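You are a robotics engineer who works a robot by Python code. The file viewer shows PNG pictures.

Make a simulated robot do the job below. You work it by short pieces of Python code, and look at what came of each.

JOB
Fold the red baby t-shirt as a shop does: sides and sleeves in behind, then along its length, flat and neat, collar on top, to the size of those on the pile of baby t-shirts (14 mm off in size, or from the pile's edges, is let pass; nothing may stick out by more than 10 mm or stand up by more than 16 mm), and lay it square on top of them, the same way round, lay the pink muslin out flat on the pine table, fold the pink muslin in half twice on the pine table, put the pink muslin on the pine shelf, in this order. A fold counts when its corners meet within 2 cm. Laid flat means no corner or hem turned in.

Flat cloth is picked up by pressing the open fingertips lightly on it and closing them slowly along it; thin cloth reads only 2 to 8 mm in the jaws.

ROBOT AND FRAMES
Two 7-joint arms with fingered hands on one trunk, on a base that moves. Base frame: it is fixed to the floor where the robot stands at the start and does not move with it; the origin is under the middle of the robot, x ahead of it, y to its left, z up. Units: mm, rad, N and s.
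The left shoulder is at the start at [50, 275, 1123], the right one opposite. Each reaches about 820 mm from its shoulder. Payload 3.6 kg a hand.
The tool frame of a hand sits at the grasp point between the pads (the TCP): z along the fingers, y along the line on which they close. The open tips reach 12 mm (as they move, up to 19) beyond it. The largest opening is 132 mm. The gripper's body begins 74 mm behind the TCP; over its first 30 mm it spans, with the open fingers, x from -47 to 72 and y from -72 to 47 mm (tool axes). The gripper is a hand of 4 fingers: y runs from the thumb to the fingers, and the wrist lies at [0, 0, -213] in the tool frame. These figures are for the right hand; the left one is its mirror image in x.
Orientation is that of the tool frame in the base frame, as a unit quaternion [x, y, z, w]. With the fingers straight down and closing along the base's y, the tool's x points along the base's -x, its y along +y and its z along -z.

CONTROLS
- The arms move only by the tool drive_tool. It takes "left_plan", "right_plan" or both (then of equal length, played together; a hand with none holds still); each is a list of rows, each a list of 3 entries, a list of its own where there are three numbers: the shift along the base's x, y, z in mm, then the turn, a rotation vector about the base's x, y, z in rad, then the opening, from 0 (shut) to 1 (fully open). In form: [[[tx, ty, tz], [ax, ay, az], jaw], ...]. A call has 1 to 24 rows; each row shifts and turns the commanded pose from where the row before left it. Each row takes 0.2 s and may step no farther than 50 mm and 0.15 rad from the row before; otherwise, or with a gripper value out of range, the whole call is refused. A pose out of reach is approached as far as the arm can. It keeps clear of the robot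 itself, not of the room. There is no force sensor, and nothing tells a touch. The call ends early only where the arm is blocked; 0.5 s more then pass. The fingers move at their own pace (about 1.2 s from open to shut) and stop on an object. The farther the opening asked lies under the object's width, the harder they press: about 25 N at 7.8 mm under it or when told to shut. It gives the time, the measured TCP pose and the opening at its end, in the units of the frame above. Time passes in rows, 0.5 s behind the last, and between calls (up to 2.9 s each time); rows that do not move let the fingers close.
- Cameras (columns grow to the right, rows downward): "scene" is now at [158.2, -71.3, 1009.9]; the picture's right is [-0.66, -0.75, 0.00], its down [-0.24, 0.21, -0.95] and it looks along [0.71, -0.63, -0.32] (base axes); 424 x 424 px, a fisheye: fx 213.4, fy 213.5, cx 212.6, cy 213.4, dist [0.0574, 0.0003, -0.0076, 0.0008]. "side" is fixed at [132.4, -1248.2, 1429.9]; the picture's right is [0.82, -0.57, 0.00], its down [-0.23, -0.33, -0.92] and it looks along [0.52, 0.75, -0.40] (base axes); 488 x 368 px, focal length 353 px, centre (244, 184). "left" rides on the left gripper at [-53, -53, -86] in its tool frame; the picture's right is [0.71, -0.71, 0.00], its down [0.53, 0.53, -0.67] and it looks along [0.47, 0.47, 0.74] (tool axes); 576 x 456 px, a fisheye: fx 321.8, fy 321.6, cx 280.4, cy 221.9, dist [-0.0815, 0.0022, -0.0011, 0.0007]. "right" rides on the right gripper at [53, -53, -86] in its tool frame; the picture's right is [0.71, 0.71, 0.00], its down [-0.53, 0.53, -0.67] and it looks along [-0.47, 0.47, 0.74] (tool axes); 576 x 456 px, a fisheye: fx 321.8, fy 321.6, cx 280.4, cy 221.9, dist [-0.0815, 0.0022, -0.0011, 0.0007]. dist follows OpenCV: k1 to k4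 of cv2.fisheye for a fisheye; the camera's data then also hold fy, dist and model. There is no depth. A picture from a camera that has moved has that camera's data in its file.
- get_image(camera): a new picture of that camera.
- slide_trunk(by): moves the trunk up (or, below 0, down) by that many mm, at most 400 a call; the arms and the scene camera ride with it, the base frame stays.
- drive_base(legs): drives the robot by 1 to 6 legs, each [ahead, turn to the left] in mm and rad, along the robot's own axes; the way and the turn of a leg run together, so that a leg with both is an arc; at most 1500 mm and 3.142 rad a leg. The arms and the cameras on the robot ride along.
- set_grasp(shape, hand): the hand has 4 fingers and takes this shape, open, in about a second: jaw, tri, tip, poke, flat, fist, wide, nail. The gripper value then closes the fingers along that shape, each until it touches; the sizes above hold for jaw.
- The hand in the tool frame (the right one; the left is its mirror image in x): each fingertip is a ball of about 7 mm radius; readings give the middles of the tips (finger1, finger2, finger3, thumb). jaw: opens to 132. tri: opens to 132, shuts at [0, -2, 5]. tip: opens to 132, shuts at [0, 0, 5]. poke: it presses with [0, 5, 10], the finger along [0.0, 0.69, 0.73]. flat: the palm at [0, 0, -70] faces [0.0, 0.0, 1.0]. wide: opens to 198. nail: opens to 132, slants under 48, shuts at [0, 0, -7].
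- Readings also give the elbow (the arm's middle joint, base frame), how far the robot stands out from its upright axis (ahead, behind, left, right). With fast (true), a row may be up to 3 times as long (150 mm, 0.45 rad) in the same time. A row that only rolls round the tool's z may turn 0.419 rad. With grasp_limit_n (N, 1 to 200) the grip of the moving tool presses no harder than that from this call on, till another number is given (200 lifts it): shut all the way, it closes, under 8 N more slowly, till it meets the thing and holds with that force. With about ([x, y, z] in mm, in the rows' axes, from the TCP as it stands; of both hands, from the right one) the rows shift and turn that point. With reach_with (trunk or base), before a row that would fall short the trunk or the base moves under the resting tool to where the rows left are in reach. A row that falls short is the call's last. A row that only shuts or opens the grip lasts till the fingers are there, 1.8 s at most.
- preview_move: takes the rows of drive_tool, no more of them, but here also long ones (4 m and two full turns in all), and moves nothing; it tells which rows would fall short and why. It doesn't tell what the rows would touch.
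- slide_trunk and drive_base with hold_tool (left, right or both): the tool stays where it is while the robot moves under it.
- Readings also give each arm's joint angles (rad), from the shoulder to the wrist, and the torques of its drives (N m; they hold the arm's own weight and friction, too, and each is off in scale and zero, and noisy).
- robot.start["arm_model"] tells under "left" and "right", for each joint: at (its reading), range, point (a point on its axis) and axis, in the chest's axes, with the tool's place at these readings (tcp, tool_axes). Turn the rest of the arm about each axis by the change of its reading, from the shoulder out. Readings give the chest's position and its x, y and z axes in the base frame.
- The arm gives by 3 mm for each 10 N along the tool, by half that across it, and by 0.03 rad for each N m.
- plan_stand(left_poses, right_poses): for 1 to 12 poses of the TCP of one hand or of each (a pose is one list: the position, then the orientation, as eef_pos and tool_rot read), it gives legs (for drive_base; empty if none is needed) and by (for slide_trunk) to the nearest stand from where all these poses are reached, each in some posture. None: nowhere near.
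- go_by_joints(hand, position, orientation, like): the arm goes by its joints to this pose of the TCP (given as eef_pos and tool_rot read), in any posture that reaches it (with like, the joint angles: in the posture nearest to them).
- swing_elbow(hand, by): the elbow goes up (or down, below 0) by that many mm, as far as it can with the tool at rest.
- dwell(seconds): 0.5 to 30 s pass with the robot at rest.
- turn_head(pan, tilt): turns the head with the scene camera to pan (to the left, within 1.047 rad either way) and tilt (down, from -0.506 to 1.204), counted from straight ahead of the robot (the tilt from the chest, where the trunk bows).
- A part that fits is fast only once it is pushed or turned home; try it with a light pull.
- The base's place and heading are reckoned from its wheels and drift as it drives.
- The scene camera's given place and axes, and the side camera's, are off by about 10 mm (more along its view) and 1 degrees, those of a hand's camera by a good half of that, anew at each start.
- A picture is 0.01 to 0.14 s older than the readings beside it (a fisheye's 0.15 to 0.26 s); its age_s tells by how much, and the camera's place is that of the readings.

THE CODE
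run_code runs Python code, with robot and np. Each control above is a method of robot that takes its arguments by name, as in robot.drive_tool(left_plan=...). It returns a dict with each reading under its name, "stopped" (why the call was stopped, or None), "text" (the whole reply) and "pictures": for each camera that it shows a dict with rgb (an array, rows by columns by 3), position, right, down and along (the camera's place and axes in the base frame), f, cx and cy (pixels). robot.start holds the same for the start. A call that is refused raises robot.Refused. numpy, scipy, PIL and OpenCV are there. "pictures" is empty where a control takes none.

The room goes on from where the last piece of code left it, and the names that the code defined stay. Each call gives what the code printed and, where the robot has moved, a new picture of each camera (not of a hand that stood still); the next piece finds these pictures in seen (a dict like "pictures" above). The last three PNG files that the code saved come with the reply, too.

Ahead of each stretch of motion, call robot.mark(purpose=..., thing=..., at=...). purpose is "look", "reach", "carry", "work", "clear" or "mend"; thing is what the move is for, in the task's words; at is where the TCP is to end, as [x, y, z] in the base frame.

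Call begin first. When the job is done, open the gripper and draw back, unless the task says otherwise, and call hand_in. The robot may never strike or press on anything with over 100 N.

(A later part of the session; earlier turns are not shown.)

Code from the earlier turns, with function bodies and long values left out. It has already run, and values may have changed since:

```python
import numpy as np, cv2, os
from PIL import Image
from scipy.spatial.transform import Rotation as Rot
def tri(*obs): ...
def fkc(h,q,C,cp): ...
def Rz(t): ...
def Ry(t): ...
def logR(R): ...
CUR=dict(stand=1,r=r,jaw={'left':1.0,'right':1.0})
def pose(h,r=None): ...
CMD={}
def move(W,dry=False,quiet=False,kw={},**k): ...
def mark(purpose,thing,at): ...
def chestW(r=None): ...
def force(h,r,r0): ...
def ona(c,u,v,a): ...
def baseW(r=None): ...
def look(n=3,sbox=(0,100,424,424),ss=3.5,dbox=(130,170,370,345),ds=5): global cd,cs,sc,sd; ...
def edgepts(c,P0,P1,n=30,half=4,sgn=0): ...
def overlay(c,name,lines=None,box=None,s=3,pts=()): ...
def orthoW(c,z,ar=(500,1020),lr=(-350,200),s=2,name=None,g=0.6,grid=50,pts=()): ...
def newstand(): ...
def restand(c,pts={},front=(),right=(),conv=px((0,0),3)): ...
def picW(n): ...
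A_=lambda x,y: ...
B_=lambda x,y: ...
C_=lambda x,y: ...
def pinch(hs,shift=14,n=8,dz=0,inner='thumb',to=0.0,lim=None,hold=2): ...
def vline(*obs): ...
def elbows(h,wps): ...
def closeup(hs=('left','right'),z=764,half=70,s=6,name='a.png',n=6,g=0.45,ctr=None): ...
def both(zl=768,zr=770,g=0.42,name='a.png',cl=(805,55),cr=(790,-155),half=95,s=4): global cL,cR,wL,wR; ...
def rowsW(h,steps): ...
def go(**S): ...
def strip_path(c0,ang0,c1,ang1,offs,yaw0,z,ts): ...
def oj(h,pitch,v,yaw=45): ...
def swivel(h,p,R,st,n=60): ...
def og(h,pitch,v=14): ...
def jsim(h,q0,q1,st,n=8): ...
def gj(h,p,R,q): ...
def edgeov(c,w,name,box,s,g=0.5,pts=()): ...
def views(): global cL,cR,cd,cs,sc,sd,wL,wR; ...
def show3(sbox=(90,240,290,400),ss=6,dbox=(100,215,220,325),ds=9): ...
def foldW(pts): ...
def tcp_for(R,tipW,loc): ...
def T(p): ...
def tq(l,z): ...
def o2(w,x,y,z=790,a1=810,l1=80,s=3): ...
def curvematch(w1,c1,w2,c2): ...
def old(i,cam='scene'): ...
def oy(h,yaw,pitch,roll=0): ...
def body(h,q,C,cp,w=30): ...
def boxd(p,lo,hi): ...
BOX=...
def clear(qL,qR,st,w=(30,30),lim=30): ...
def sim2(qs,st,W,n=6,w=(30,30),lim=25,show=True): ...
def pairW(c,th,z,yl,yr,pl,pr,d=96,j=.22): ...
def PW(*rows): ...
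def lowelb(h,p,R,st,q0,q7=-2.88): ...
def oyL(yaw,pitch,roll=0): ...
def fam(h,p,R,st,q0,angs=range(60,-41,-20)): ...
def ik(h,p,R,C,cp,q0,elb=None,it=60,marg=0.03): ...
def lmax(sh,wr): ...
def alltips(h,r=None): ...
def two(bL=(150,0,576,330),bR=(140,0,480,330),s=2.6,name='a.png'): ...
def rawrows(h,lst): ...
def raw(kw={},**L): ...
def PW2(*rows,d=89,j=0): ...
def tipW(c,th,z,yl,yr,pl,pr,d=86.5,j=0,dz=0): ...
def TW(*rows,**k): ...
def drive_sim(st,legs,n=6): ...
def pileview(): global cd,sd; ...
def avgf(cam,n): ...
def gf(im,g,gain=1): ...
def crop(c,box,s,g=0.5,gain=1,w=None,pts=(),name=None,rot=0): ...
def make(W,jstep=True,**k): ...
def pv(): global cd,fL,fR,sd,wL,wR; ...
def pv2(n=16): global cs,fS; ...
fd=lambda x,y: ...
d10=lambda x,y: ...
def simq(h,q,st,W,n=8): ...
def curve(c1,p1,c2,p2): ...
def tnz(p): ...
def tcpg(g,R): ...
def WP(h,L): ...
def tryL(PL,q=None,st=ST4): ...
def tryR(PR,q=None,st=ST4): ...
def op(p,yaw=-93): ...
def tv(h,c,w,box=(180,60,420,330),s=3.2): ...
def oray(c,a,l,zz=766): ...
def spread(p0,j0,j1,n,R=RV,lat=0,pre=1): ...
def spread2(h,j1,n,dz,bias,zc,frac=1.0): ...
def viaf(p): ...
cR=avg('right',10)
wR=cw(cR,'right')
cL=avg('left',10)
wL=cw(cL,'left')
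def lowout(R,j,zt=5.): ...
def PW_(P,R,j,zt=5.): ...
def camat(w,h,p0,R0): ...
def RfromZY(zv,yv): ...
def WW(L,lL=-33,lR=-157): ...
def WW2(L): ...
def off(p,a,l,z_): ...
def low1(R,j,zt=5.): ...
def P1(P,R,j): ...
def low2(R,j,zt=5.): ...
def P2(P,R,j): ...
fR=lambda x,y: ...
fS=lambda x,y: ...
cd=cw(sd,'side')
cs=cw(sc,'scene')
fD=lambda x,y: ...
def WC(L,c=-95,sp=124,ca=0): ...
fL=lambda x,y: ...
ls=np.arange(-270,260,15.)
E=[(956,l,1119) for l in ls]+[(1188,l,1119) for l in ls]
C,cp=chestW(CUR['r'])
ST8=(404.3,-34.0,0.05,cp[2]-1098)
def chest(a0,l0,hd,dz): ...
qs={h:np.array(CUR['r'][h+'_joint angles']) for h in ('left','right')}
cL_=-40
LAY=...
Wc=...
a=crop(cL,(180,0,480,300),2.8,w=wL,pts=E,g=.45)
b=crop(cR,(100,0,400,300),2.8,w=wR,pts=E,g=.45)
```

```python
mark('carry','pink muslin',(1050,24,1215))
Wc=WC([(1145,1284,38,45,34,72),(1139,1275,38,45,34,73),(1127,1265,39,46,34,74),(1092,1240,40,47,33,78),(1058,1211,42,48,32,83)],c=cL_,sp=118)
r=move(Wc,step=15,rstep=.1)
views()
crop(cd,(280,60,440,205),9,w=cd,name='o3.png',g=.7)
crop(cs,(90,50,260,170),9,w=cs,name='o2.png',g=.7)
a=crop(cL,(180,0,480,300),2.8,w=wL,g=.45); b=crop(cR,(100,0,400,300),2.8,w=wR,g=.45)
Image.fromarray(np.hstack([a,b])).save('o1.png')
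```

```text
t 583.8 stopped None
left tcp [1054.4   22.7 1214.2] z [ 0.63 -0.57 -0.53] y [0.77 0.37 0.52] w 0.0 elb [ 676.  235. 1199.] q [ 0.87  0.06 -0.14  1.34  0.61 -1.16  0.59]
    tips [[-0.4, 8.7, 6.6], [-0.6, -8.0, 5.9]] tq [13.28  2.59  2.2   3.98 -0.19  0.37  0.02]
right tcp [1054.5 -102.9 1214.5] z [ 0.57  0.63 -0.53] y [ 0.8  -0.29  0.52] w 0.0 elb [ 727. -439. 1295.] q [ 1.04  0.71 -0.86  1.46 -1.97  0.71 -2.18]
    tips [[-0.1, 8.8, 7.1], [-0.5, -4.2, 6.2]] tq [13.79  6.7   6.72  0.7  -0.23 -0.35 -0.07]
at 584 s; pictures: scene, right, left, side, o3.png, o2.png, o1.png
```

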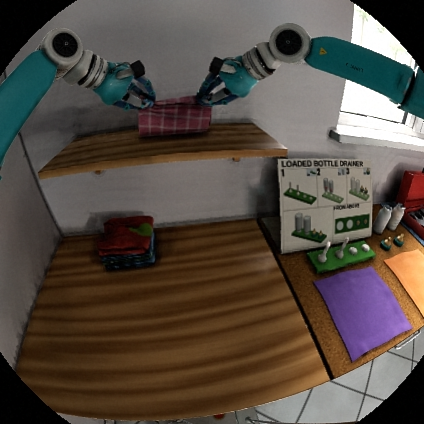

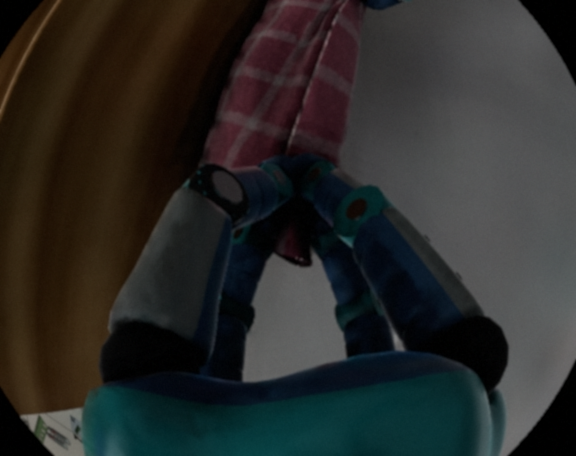

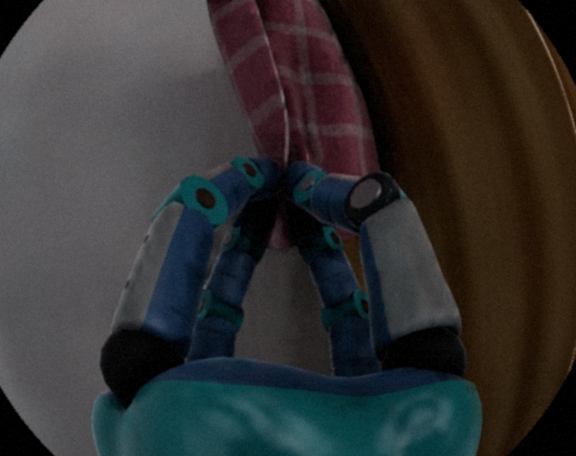

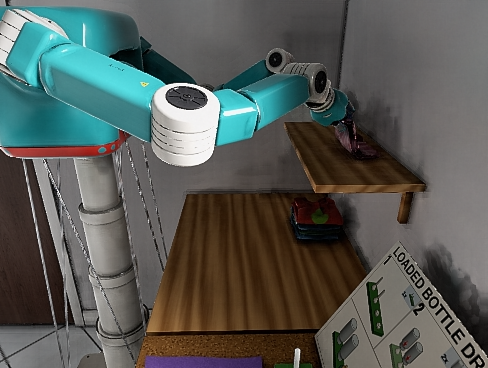

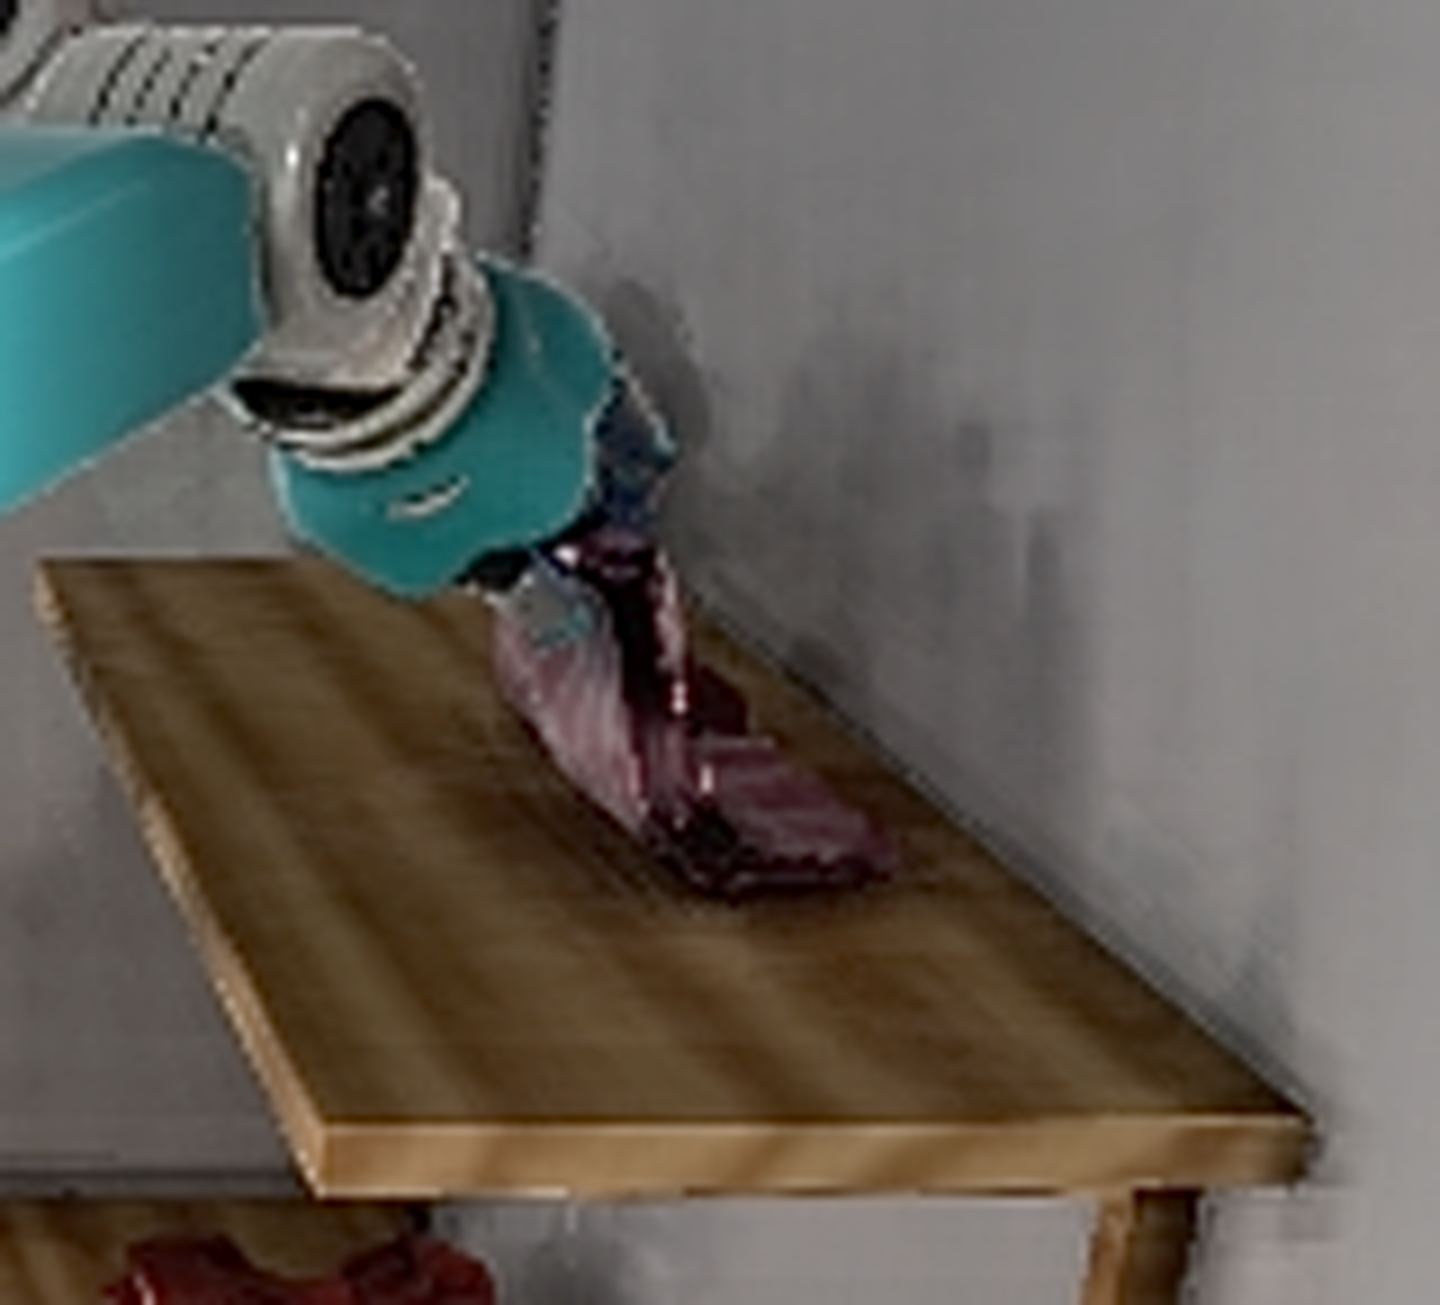

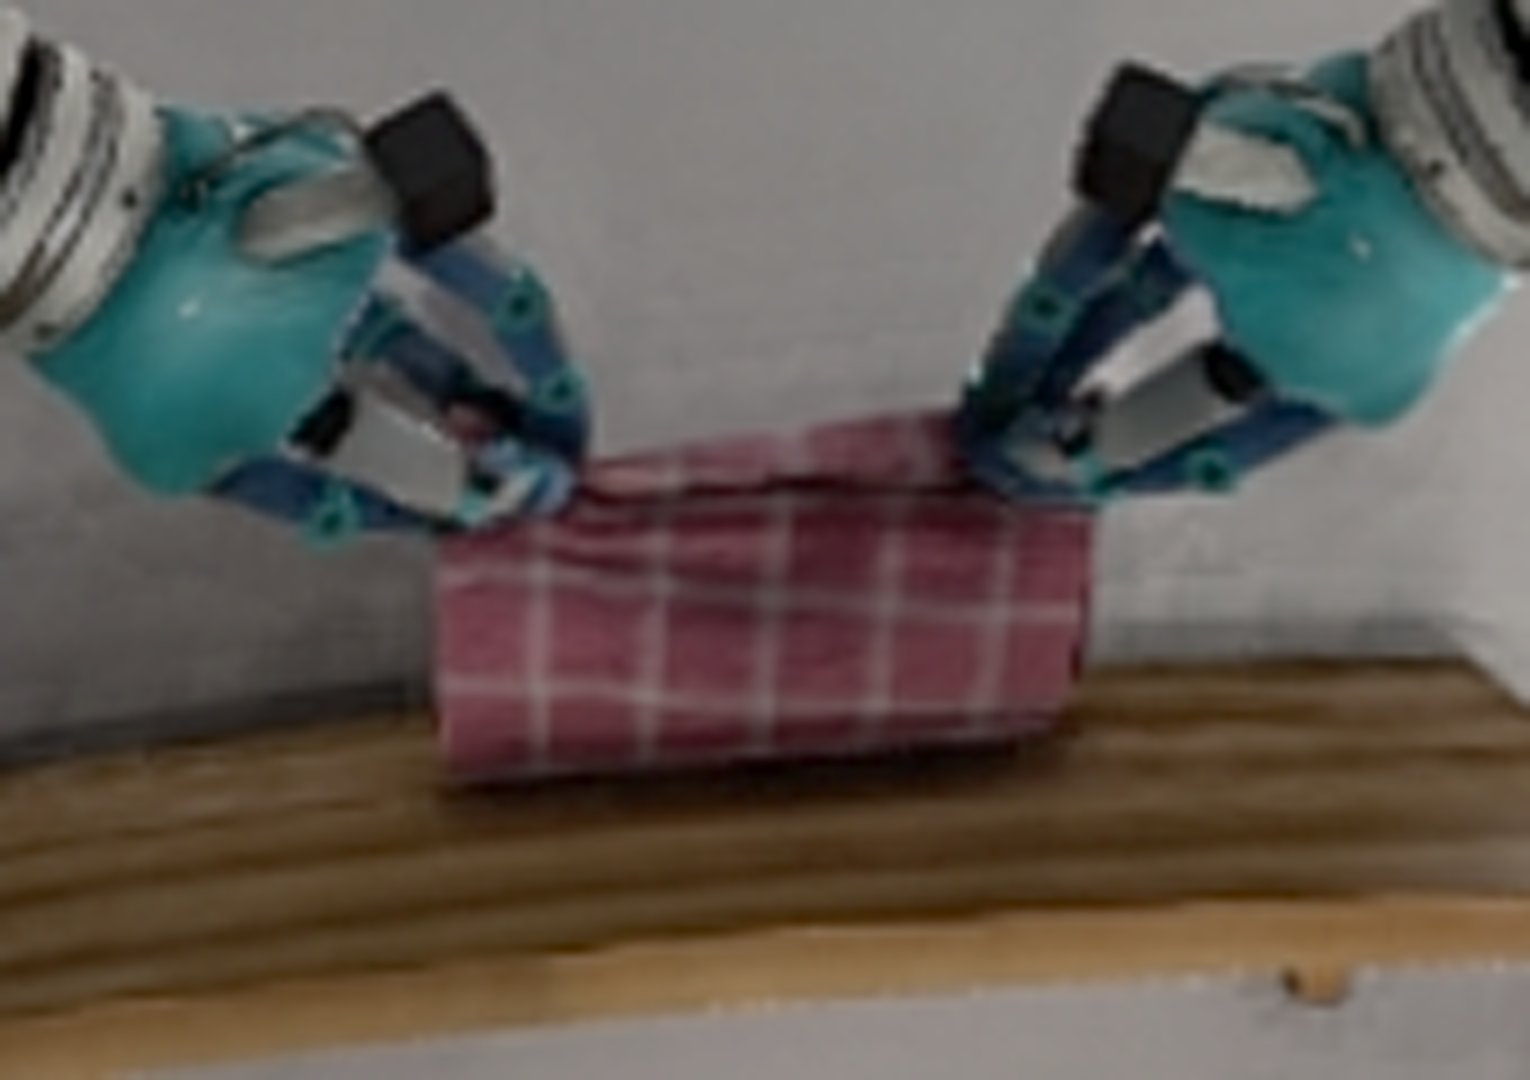

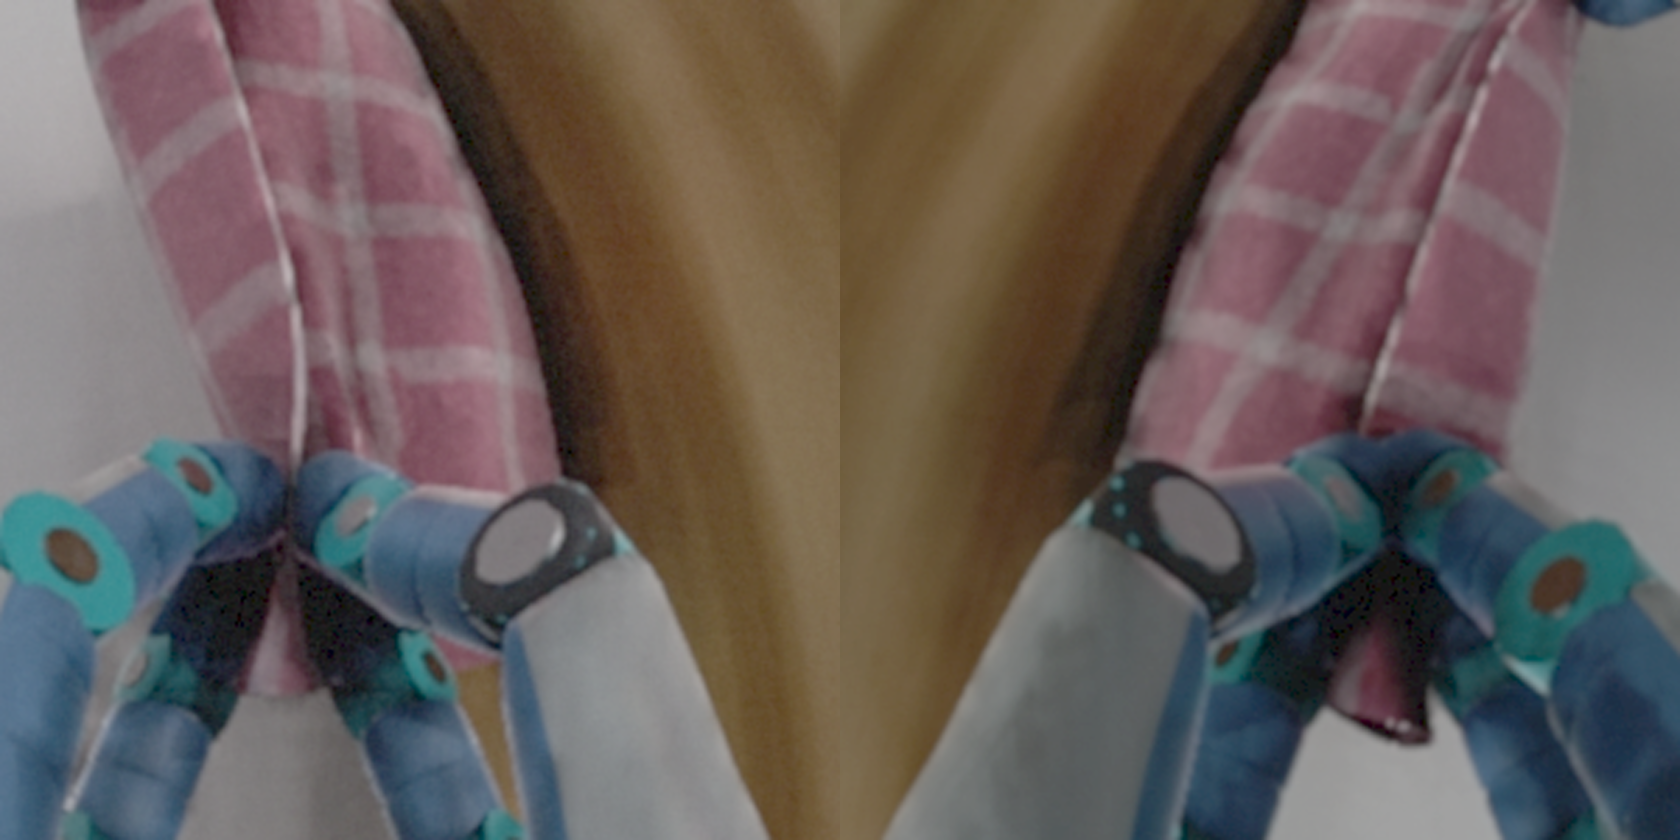

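```python
mark('carry','pink muslin',(990,24,1153))
r0=CUR['r']
Wc=WC([(1030,1184,43,49,31,88),(1008,1163,44,50,30,91),(996,1149,44,50,29,92)],c=cL_,sp=118)
r=move(Wc,step=14,rstep=.1)
views()
for h in ('left','right'): print(h,[t.round(1) for t in alltips(h)],force(h,r,r0).round(1))
crop(cd,(280,90,440,205),10,w=cd,name='o3.png',g=.7)
crop(cs,(100,90,250,175),11,w=cs,name='o2.png',g=.7)
E=[(958,l,1122) for l in ls]
a=crop(cL,(130,0,500,400),2.3,w=wL,g=.45,pts=E); b=crop(cR,(80,0,450,400),2.3,w=wR,g=.45,pts=E)
Image.fromarray(np.hstack([a,b])).save('o1.png')
```

```text
t 585.8 stopped None
left tcp [ 991.8   23.2 1152. ] z [ 0.63 -0.61 -0.48] y [0.73 0.25 0.64] w 0.0 elb [ 614.  256. 1137.] q [ 0.59  0.09 -0.25  1.58  0.63 -1.08  0.42]
    tips [[-0.4, 8.7, 6.6], [-0.6, -8.0, 5.9]] tq [10.33  1.72  2.4   3.78 -0.25  0.46  0.  ]
right tcp [ 992.  -103.8 1151.5] z [ 0.56  0.67 -0.49] y [ 0.75 -0.16  0.64] w 0.0 elb [ 690. -471. 1253.] q [ 0.85  0.77 -0.9   1.69 -2.19  0.58 -2.19]
    tips [[-0.1, 8.8, 7.1], [-0.5, -4.2, 6.2]] tq [12.47  5.92  7.14  0.39 -0.17 -0.15 -0.05]
left [array([ 993.9,   11.9, 1153.9]), array([1002.2,   21. , 1154.6]), array([ 997.5,   25.3, 1143.7]), array([ 989.5,   17.2, 1144.4])] [ 4.7 -1.3  1.7]
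right [array([ 995.6,  -94.9, 1149.7]), array([1002.7, -100.6, 1153.5]), array([ 998.3, -105.8, 1142.5]), array([ 992.5,  -99.4, 1145.5])] [-0.9 -1.   1.6]
at 586 s; pictures: scene, right, left, side, o3.png, o2.png, o1.png
```

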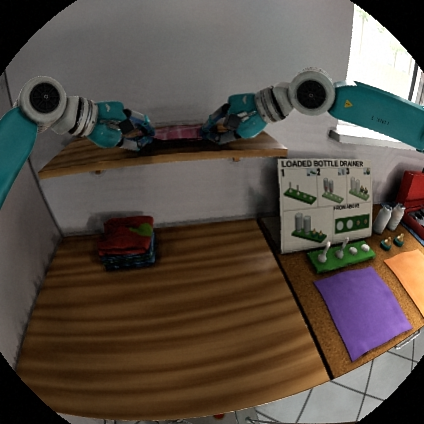

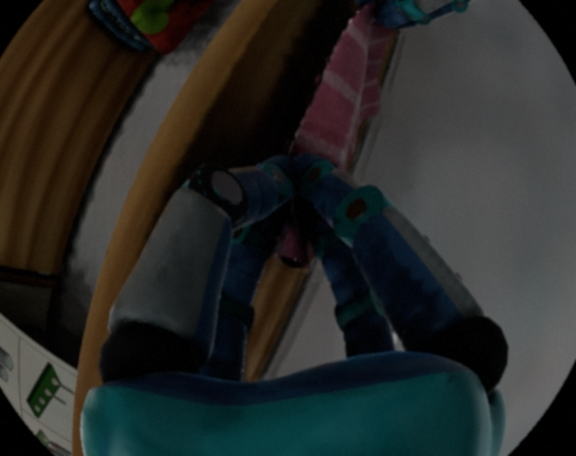

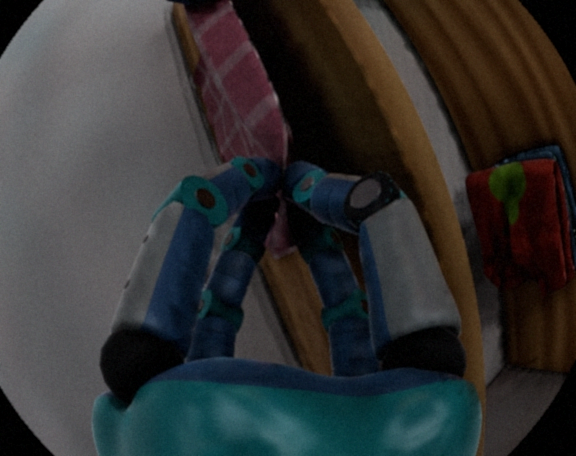

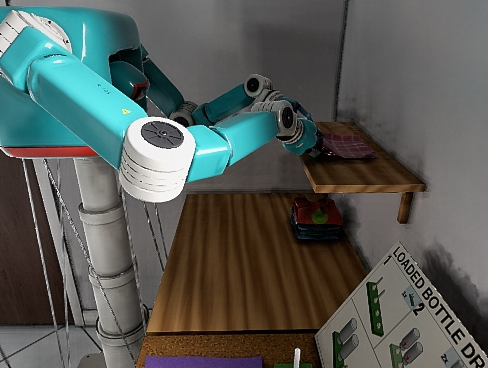

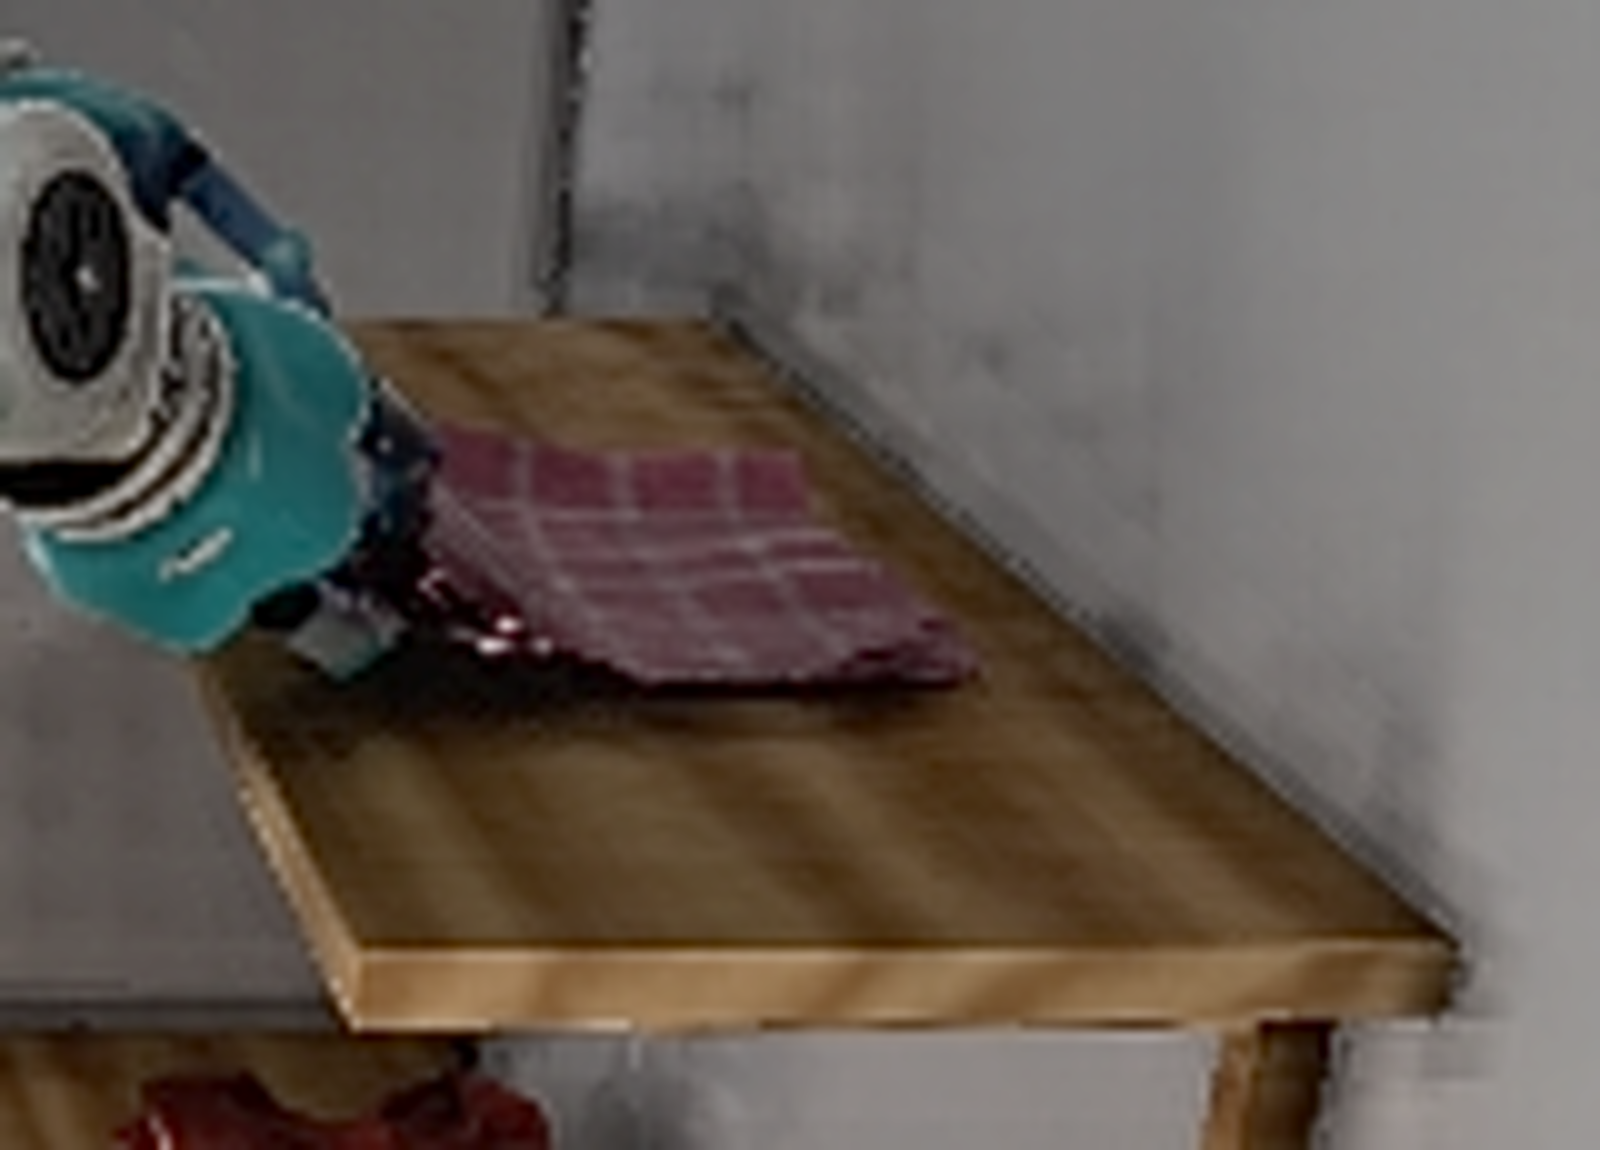

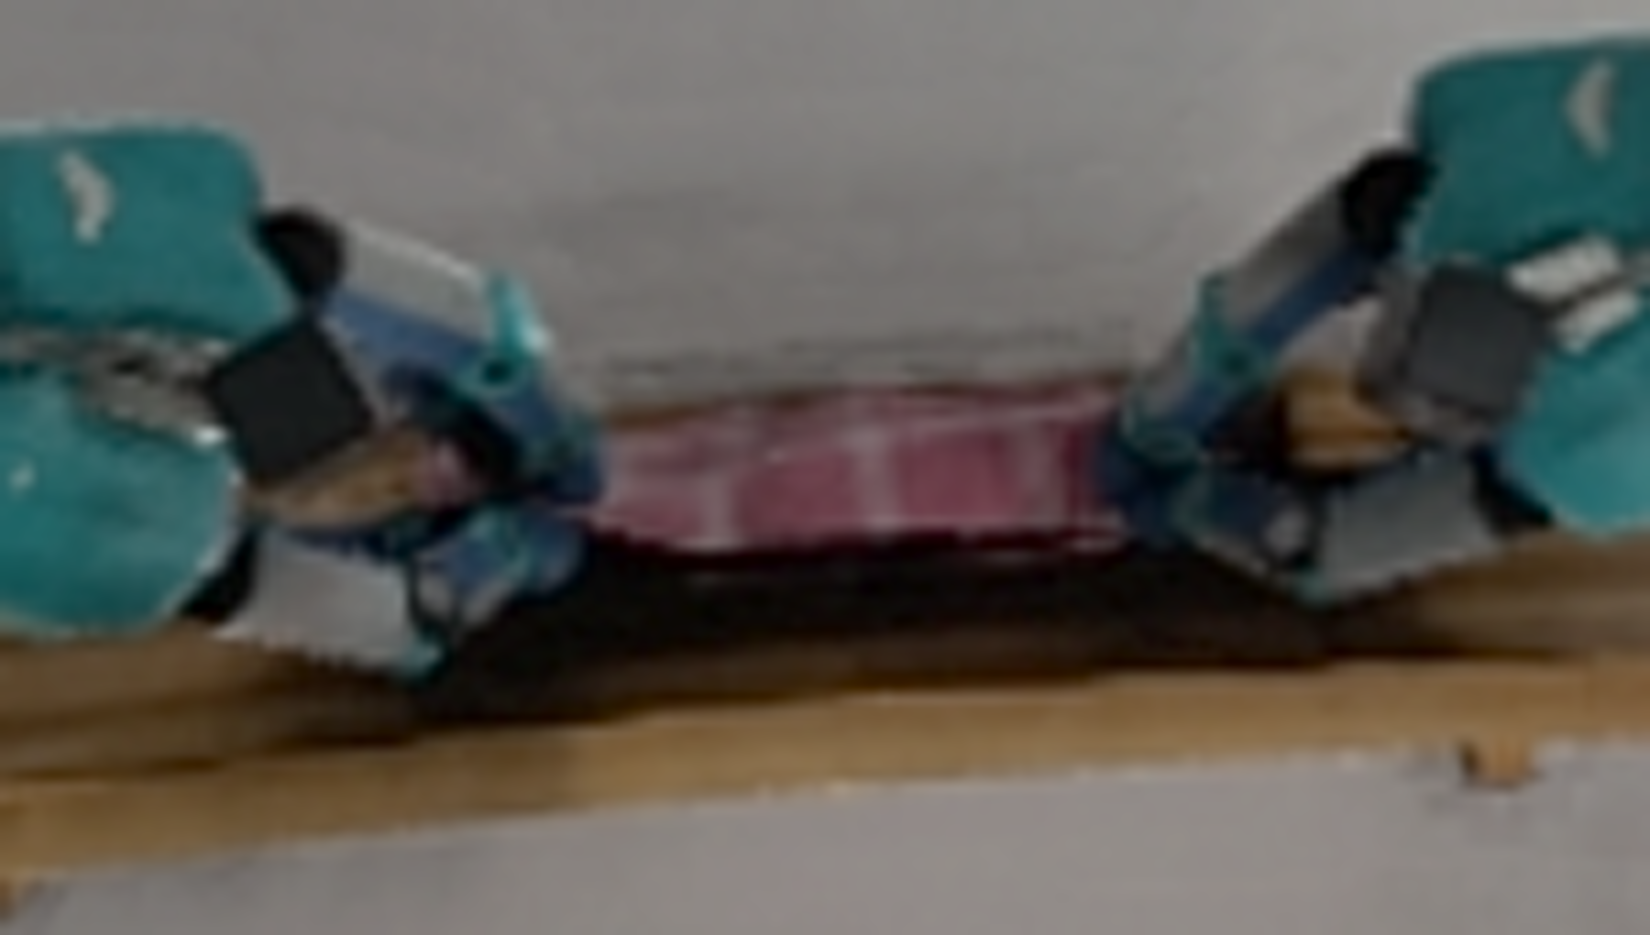

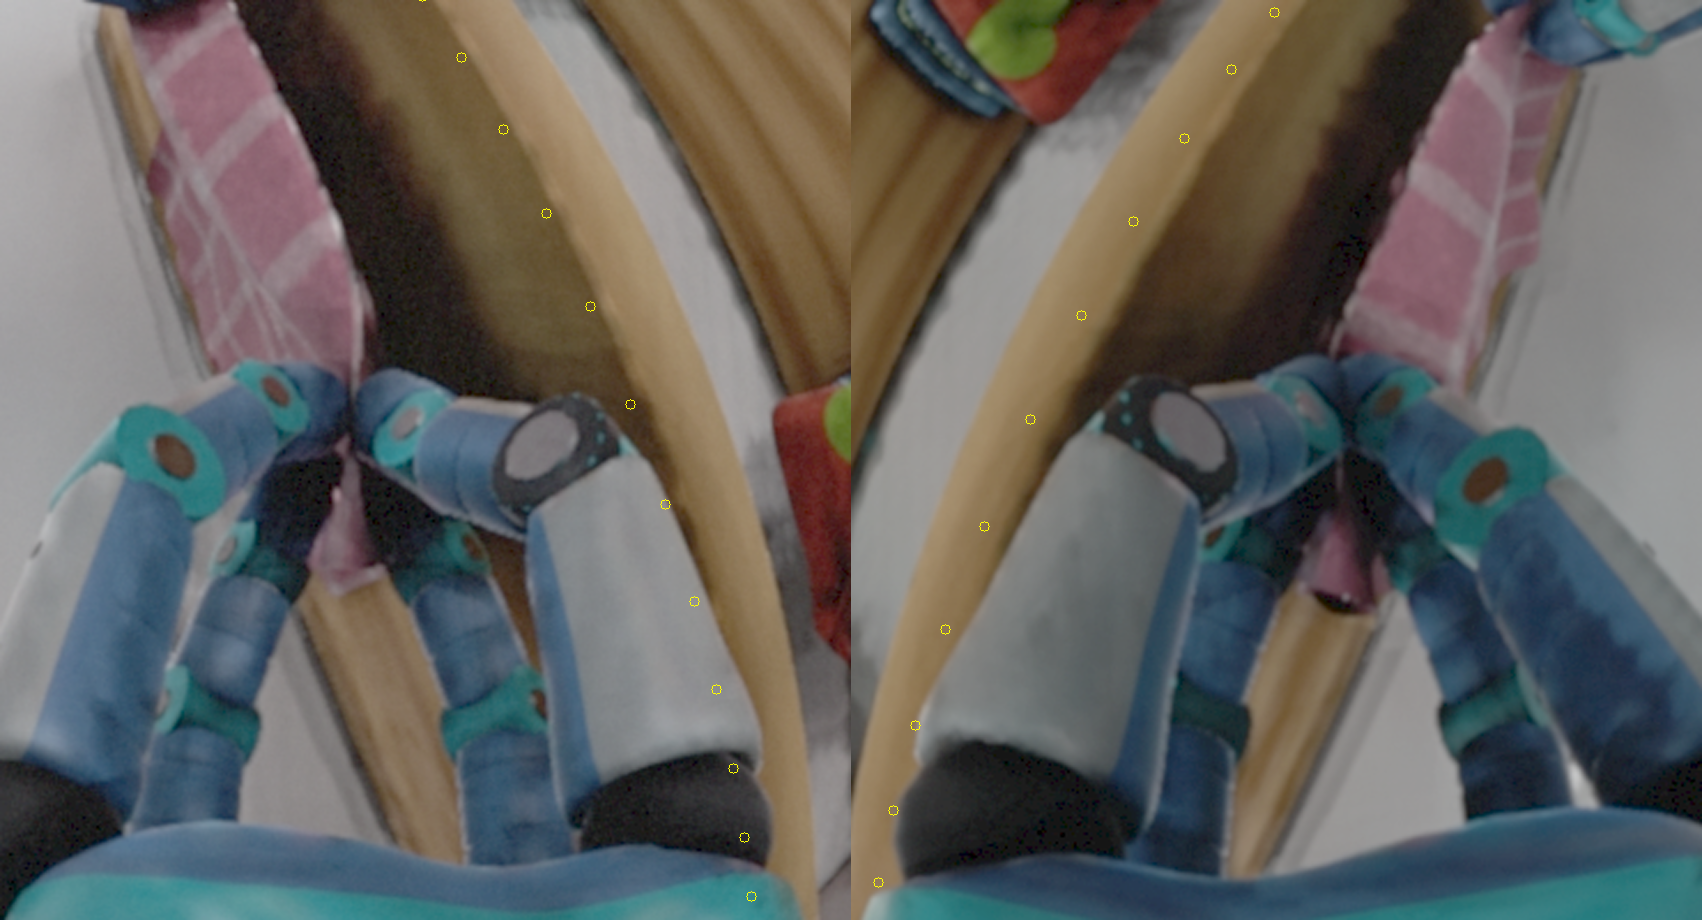

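```python
mark('clear','pink muslin',(975,100,1235))
pL,RL_=CMD['left']; pR,RR_=CMD['right']
def ro(R,R2,f): return Rot.from_rotvec(logR(R2@R.T)*f).as_matrix()@R
RLe=oy('left',-46,46,70); RRe=oy('right',50,46,-160)
seq=[(0,0,.5,.11,0),(0,0,1,.22,0),(0,2,1,.22,0),(-2,12,1,.22,0),(-5,26,1,.22,0),(-9,42,1.5,.22,0),(-12,58,5,.24,0),(-14,70,25,.3,.25),(-15,75,50,.4,.5),(-15,76,72,.5,.75),(-15,76,85,.6,1)]
Ls=[(off(pL,a_,l_,z_),ro(RL_,RLe,f),j) for a_,l_,z_,j,f in seq]; Rs=[(off(pR,a_,-l_,z_+min(1.5,z_*2)),ro(RR_,RRe,f),j) for a_,l_,z_,j,f in seq]
qs={h:np.array(CUR['r'][h+'_joint angles']) for h in ('left','right')}
_=sim2(qs,ST8,{'left':[Ls[1],Ls[5],Ls[7],Ls[-1]],'right':[Rs[1],Rs[5],Rs[7],Rs[-1]]},w=(10,10),lim=30)
r=raw(left=Ls,right=Rs)
views()
crop(cd,(290,110,410,185),14,w=cd,name='o3.png',g=.7)
crop(cs,(120,105,230,170),15,w=cs,name='o2.png',g=.6)
a=orthoW(wL,1126,ar=(940,1190),lr=(-170,80),s=3.4,grid=20,g=.45); b=orthoW(wR,1127,ar=(940,1190),lr=(-170,80),s=3.4,grid=20,g=.45)
Image.fromarray(np.hstack([a,b])).save('o1.png')
```

```text
l [ 991.   24. 1154.] err 0 elb [ 615.  258. 1135.] wr [ 856.  154. 1258.] [ 0.58  0.08 -0.25  1.61  0.61 -1.09  0.43]
r [ 992. -104. 1155.] err 0 elb [ 690. -474. 1254.] wr [ 871. -249. 1259.] [ 0.83  0.79 -0.9   1.71 -2.19  0.58 -2.18]
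      {'Rfing-shelf': 8, 'Lfing-shelf': 8}
l [ 982.   66. 1154.] err 0 elb [ 603.  285. 1130.] wr [ 847.  196. 1259.] [ 0.53  0.16 -0.21  1.68  0.7  -1.12  0.39]
r [ 983. -146. 1156.] err 0 elb [ 670. -508. 1267.] wr [ 862. -291. 1260.] [ 0.79  0.91 -0.89  1.77 -2.08  0.52 -2.25]
      {'Lfing-shelf': 8, 'Rfing-shelf': 10}
l [ 977.   94. 1178.] err 0 elb [ 616.  297. 1141.] wr [ 847.  218. 1296.] [ 0.58  0.2  -0.15  1.74  0.71 -1.29  0.52]
r [ 978. -174. 1179.] err 0 elb [ 666. -525. 1292.] wr [ 860. -311. 1297.] [ 0.82  1.   -0.86  1.83 -1.98  0.63 -2.18]
      {'Lfing-shelf': 14, 'Rfing-shelf': 15}
l [ 976.  100. 1238.] err 0 elb [ 674.  284. 1196.] wr [ 872.  207. 1393.] [ 0.82  0.2  -0.09  1.67  0.7  -1.67  0.89]
r [ 977. -180. 1239.] err 0 elb [ 695. -511. 1341.] wr [ 881. -295. 1394.] [ 1.04  1.01 -0.82  1.79 -1.78  1.   -1.9 ]
      {}
t 589.0 stopped None
left tcp [ 976.5   99.8 1237.2] z [ 0.48 -0.5  -0.72] y [0.86 0.41 0.29] w 77.1 elb [ 673.  284. 1199.] q [ 0.83  0.21 -0.09  1.66  0.72 -1.66  0.89]
    tips [[1.1, 44.4, 5.1], [1.0, -45.0, 5.1]] tq [12.38  2.37  2.1   3.26  0.18  0.54 -0.01]
right tcp [ 976.8 -180.2 1238.8] z [ 0.44  0.53 -0.72] y [ 0.89 -0.35  0.29] w 77.7 elb [ 696. -510. 1342.] q [ 1.05  1.   -0.83  1.77 -1.78  1.   -1.9 ]
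    tips [[0.2, 44.7, 5.5], [0.0, -45.1, 5.0]] tq [13.31  5.06  7.11  0.46  0.13 -0.31 -0.07]
at 589 s; pictures: scene, right, left, side, o3.png, o2.png, o1.png
```

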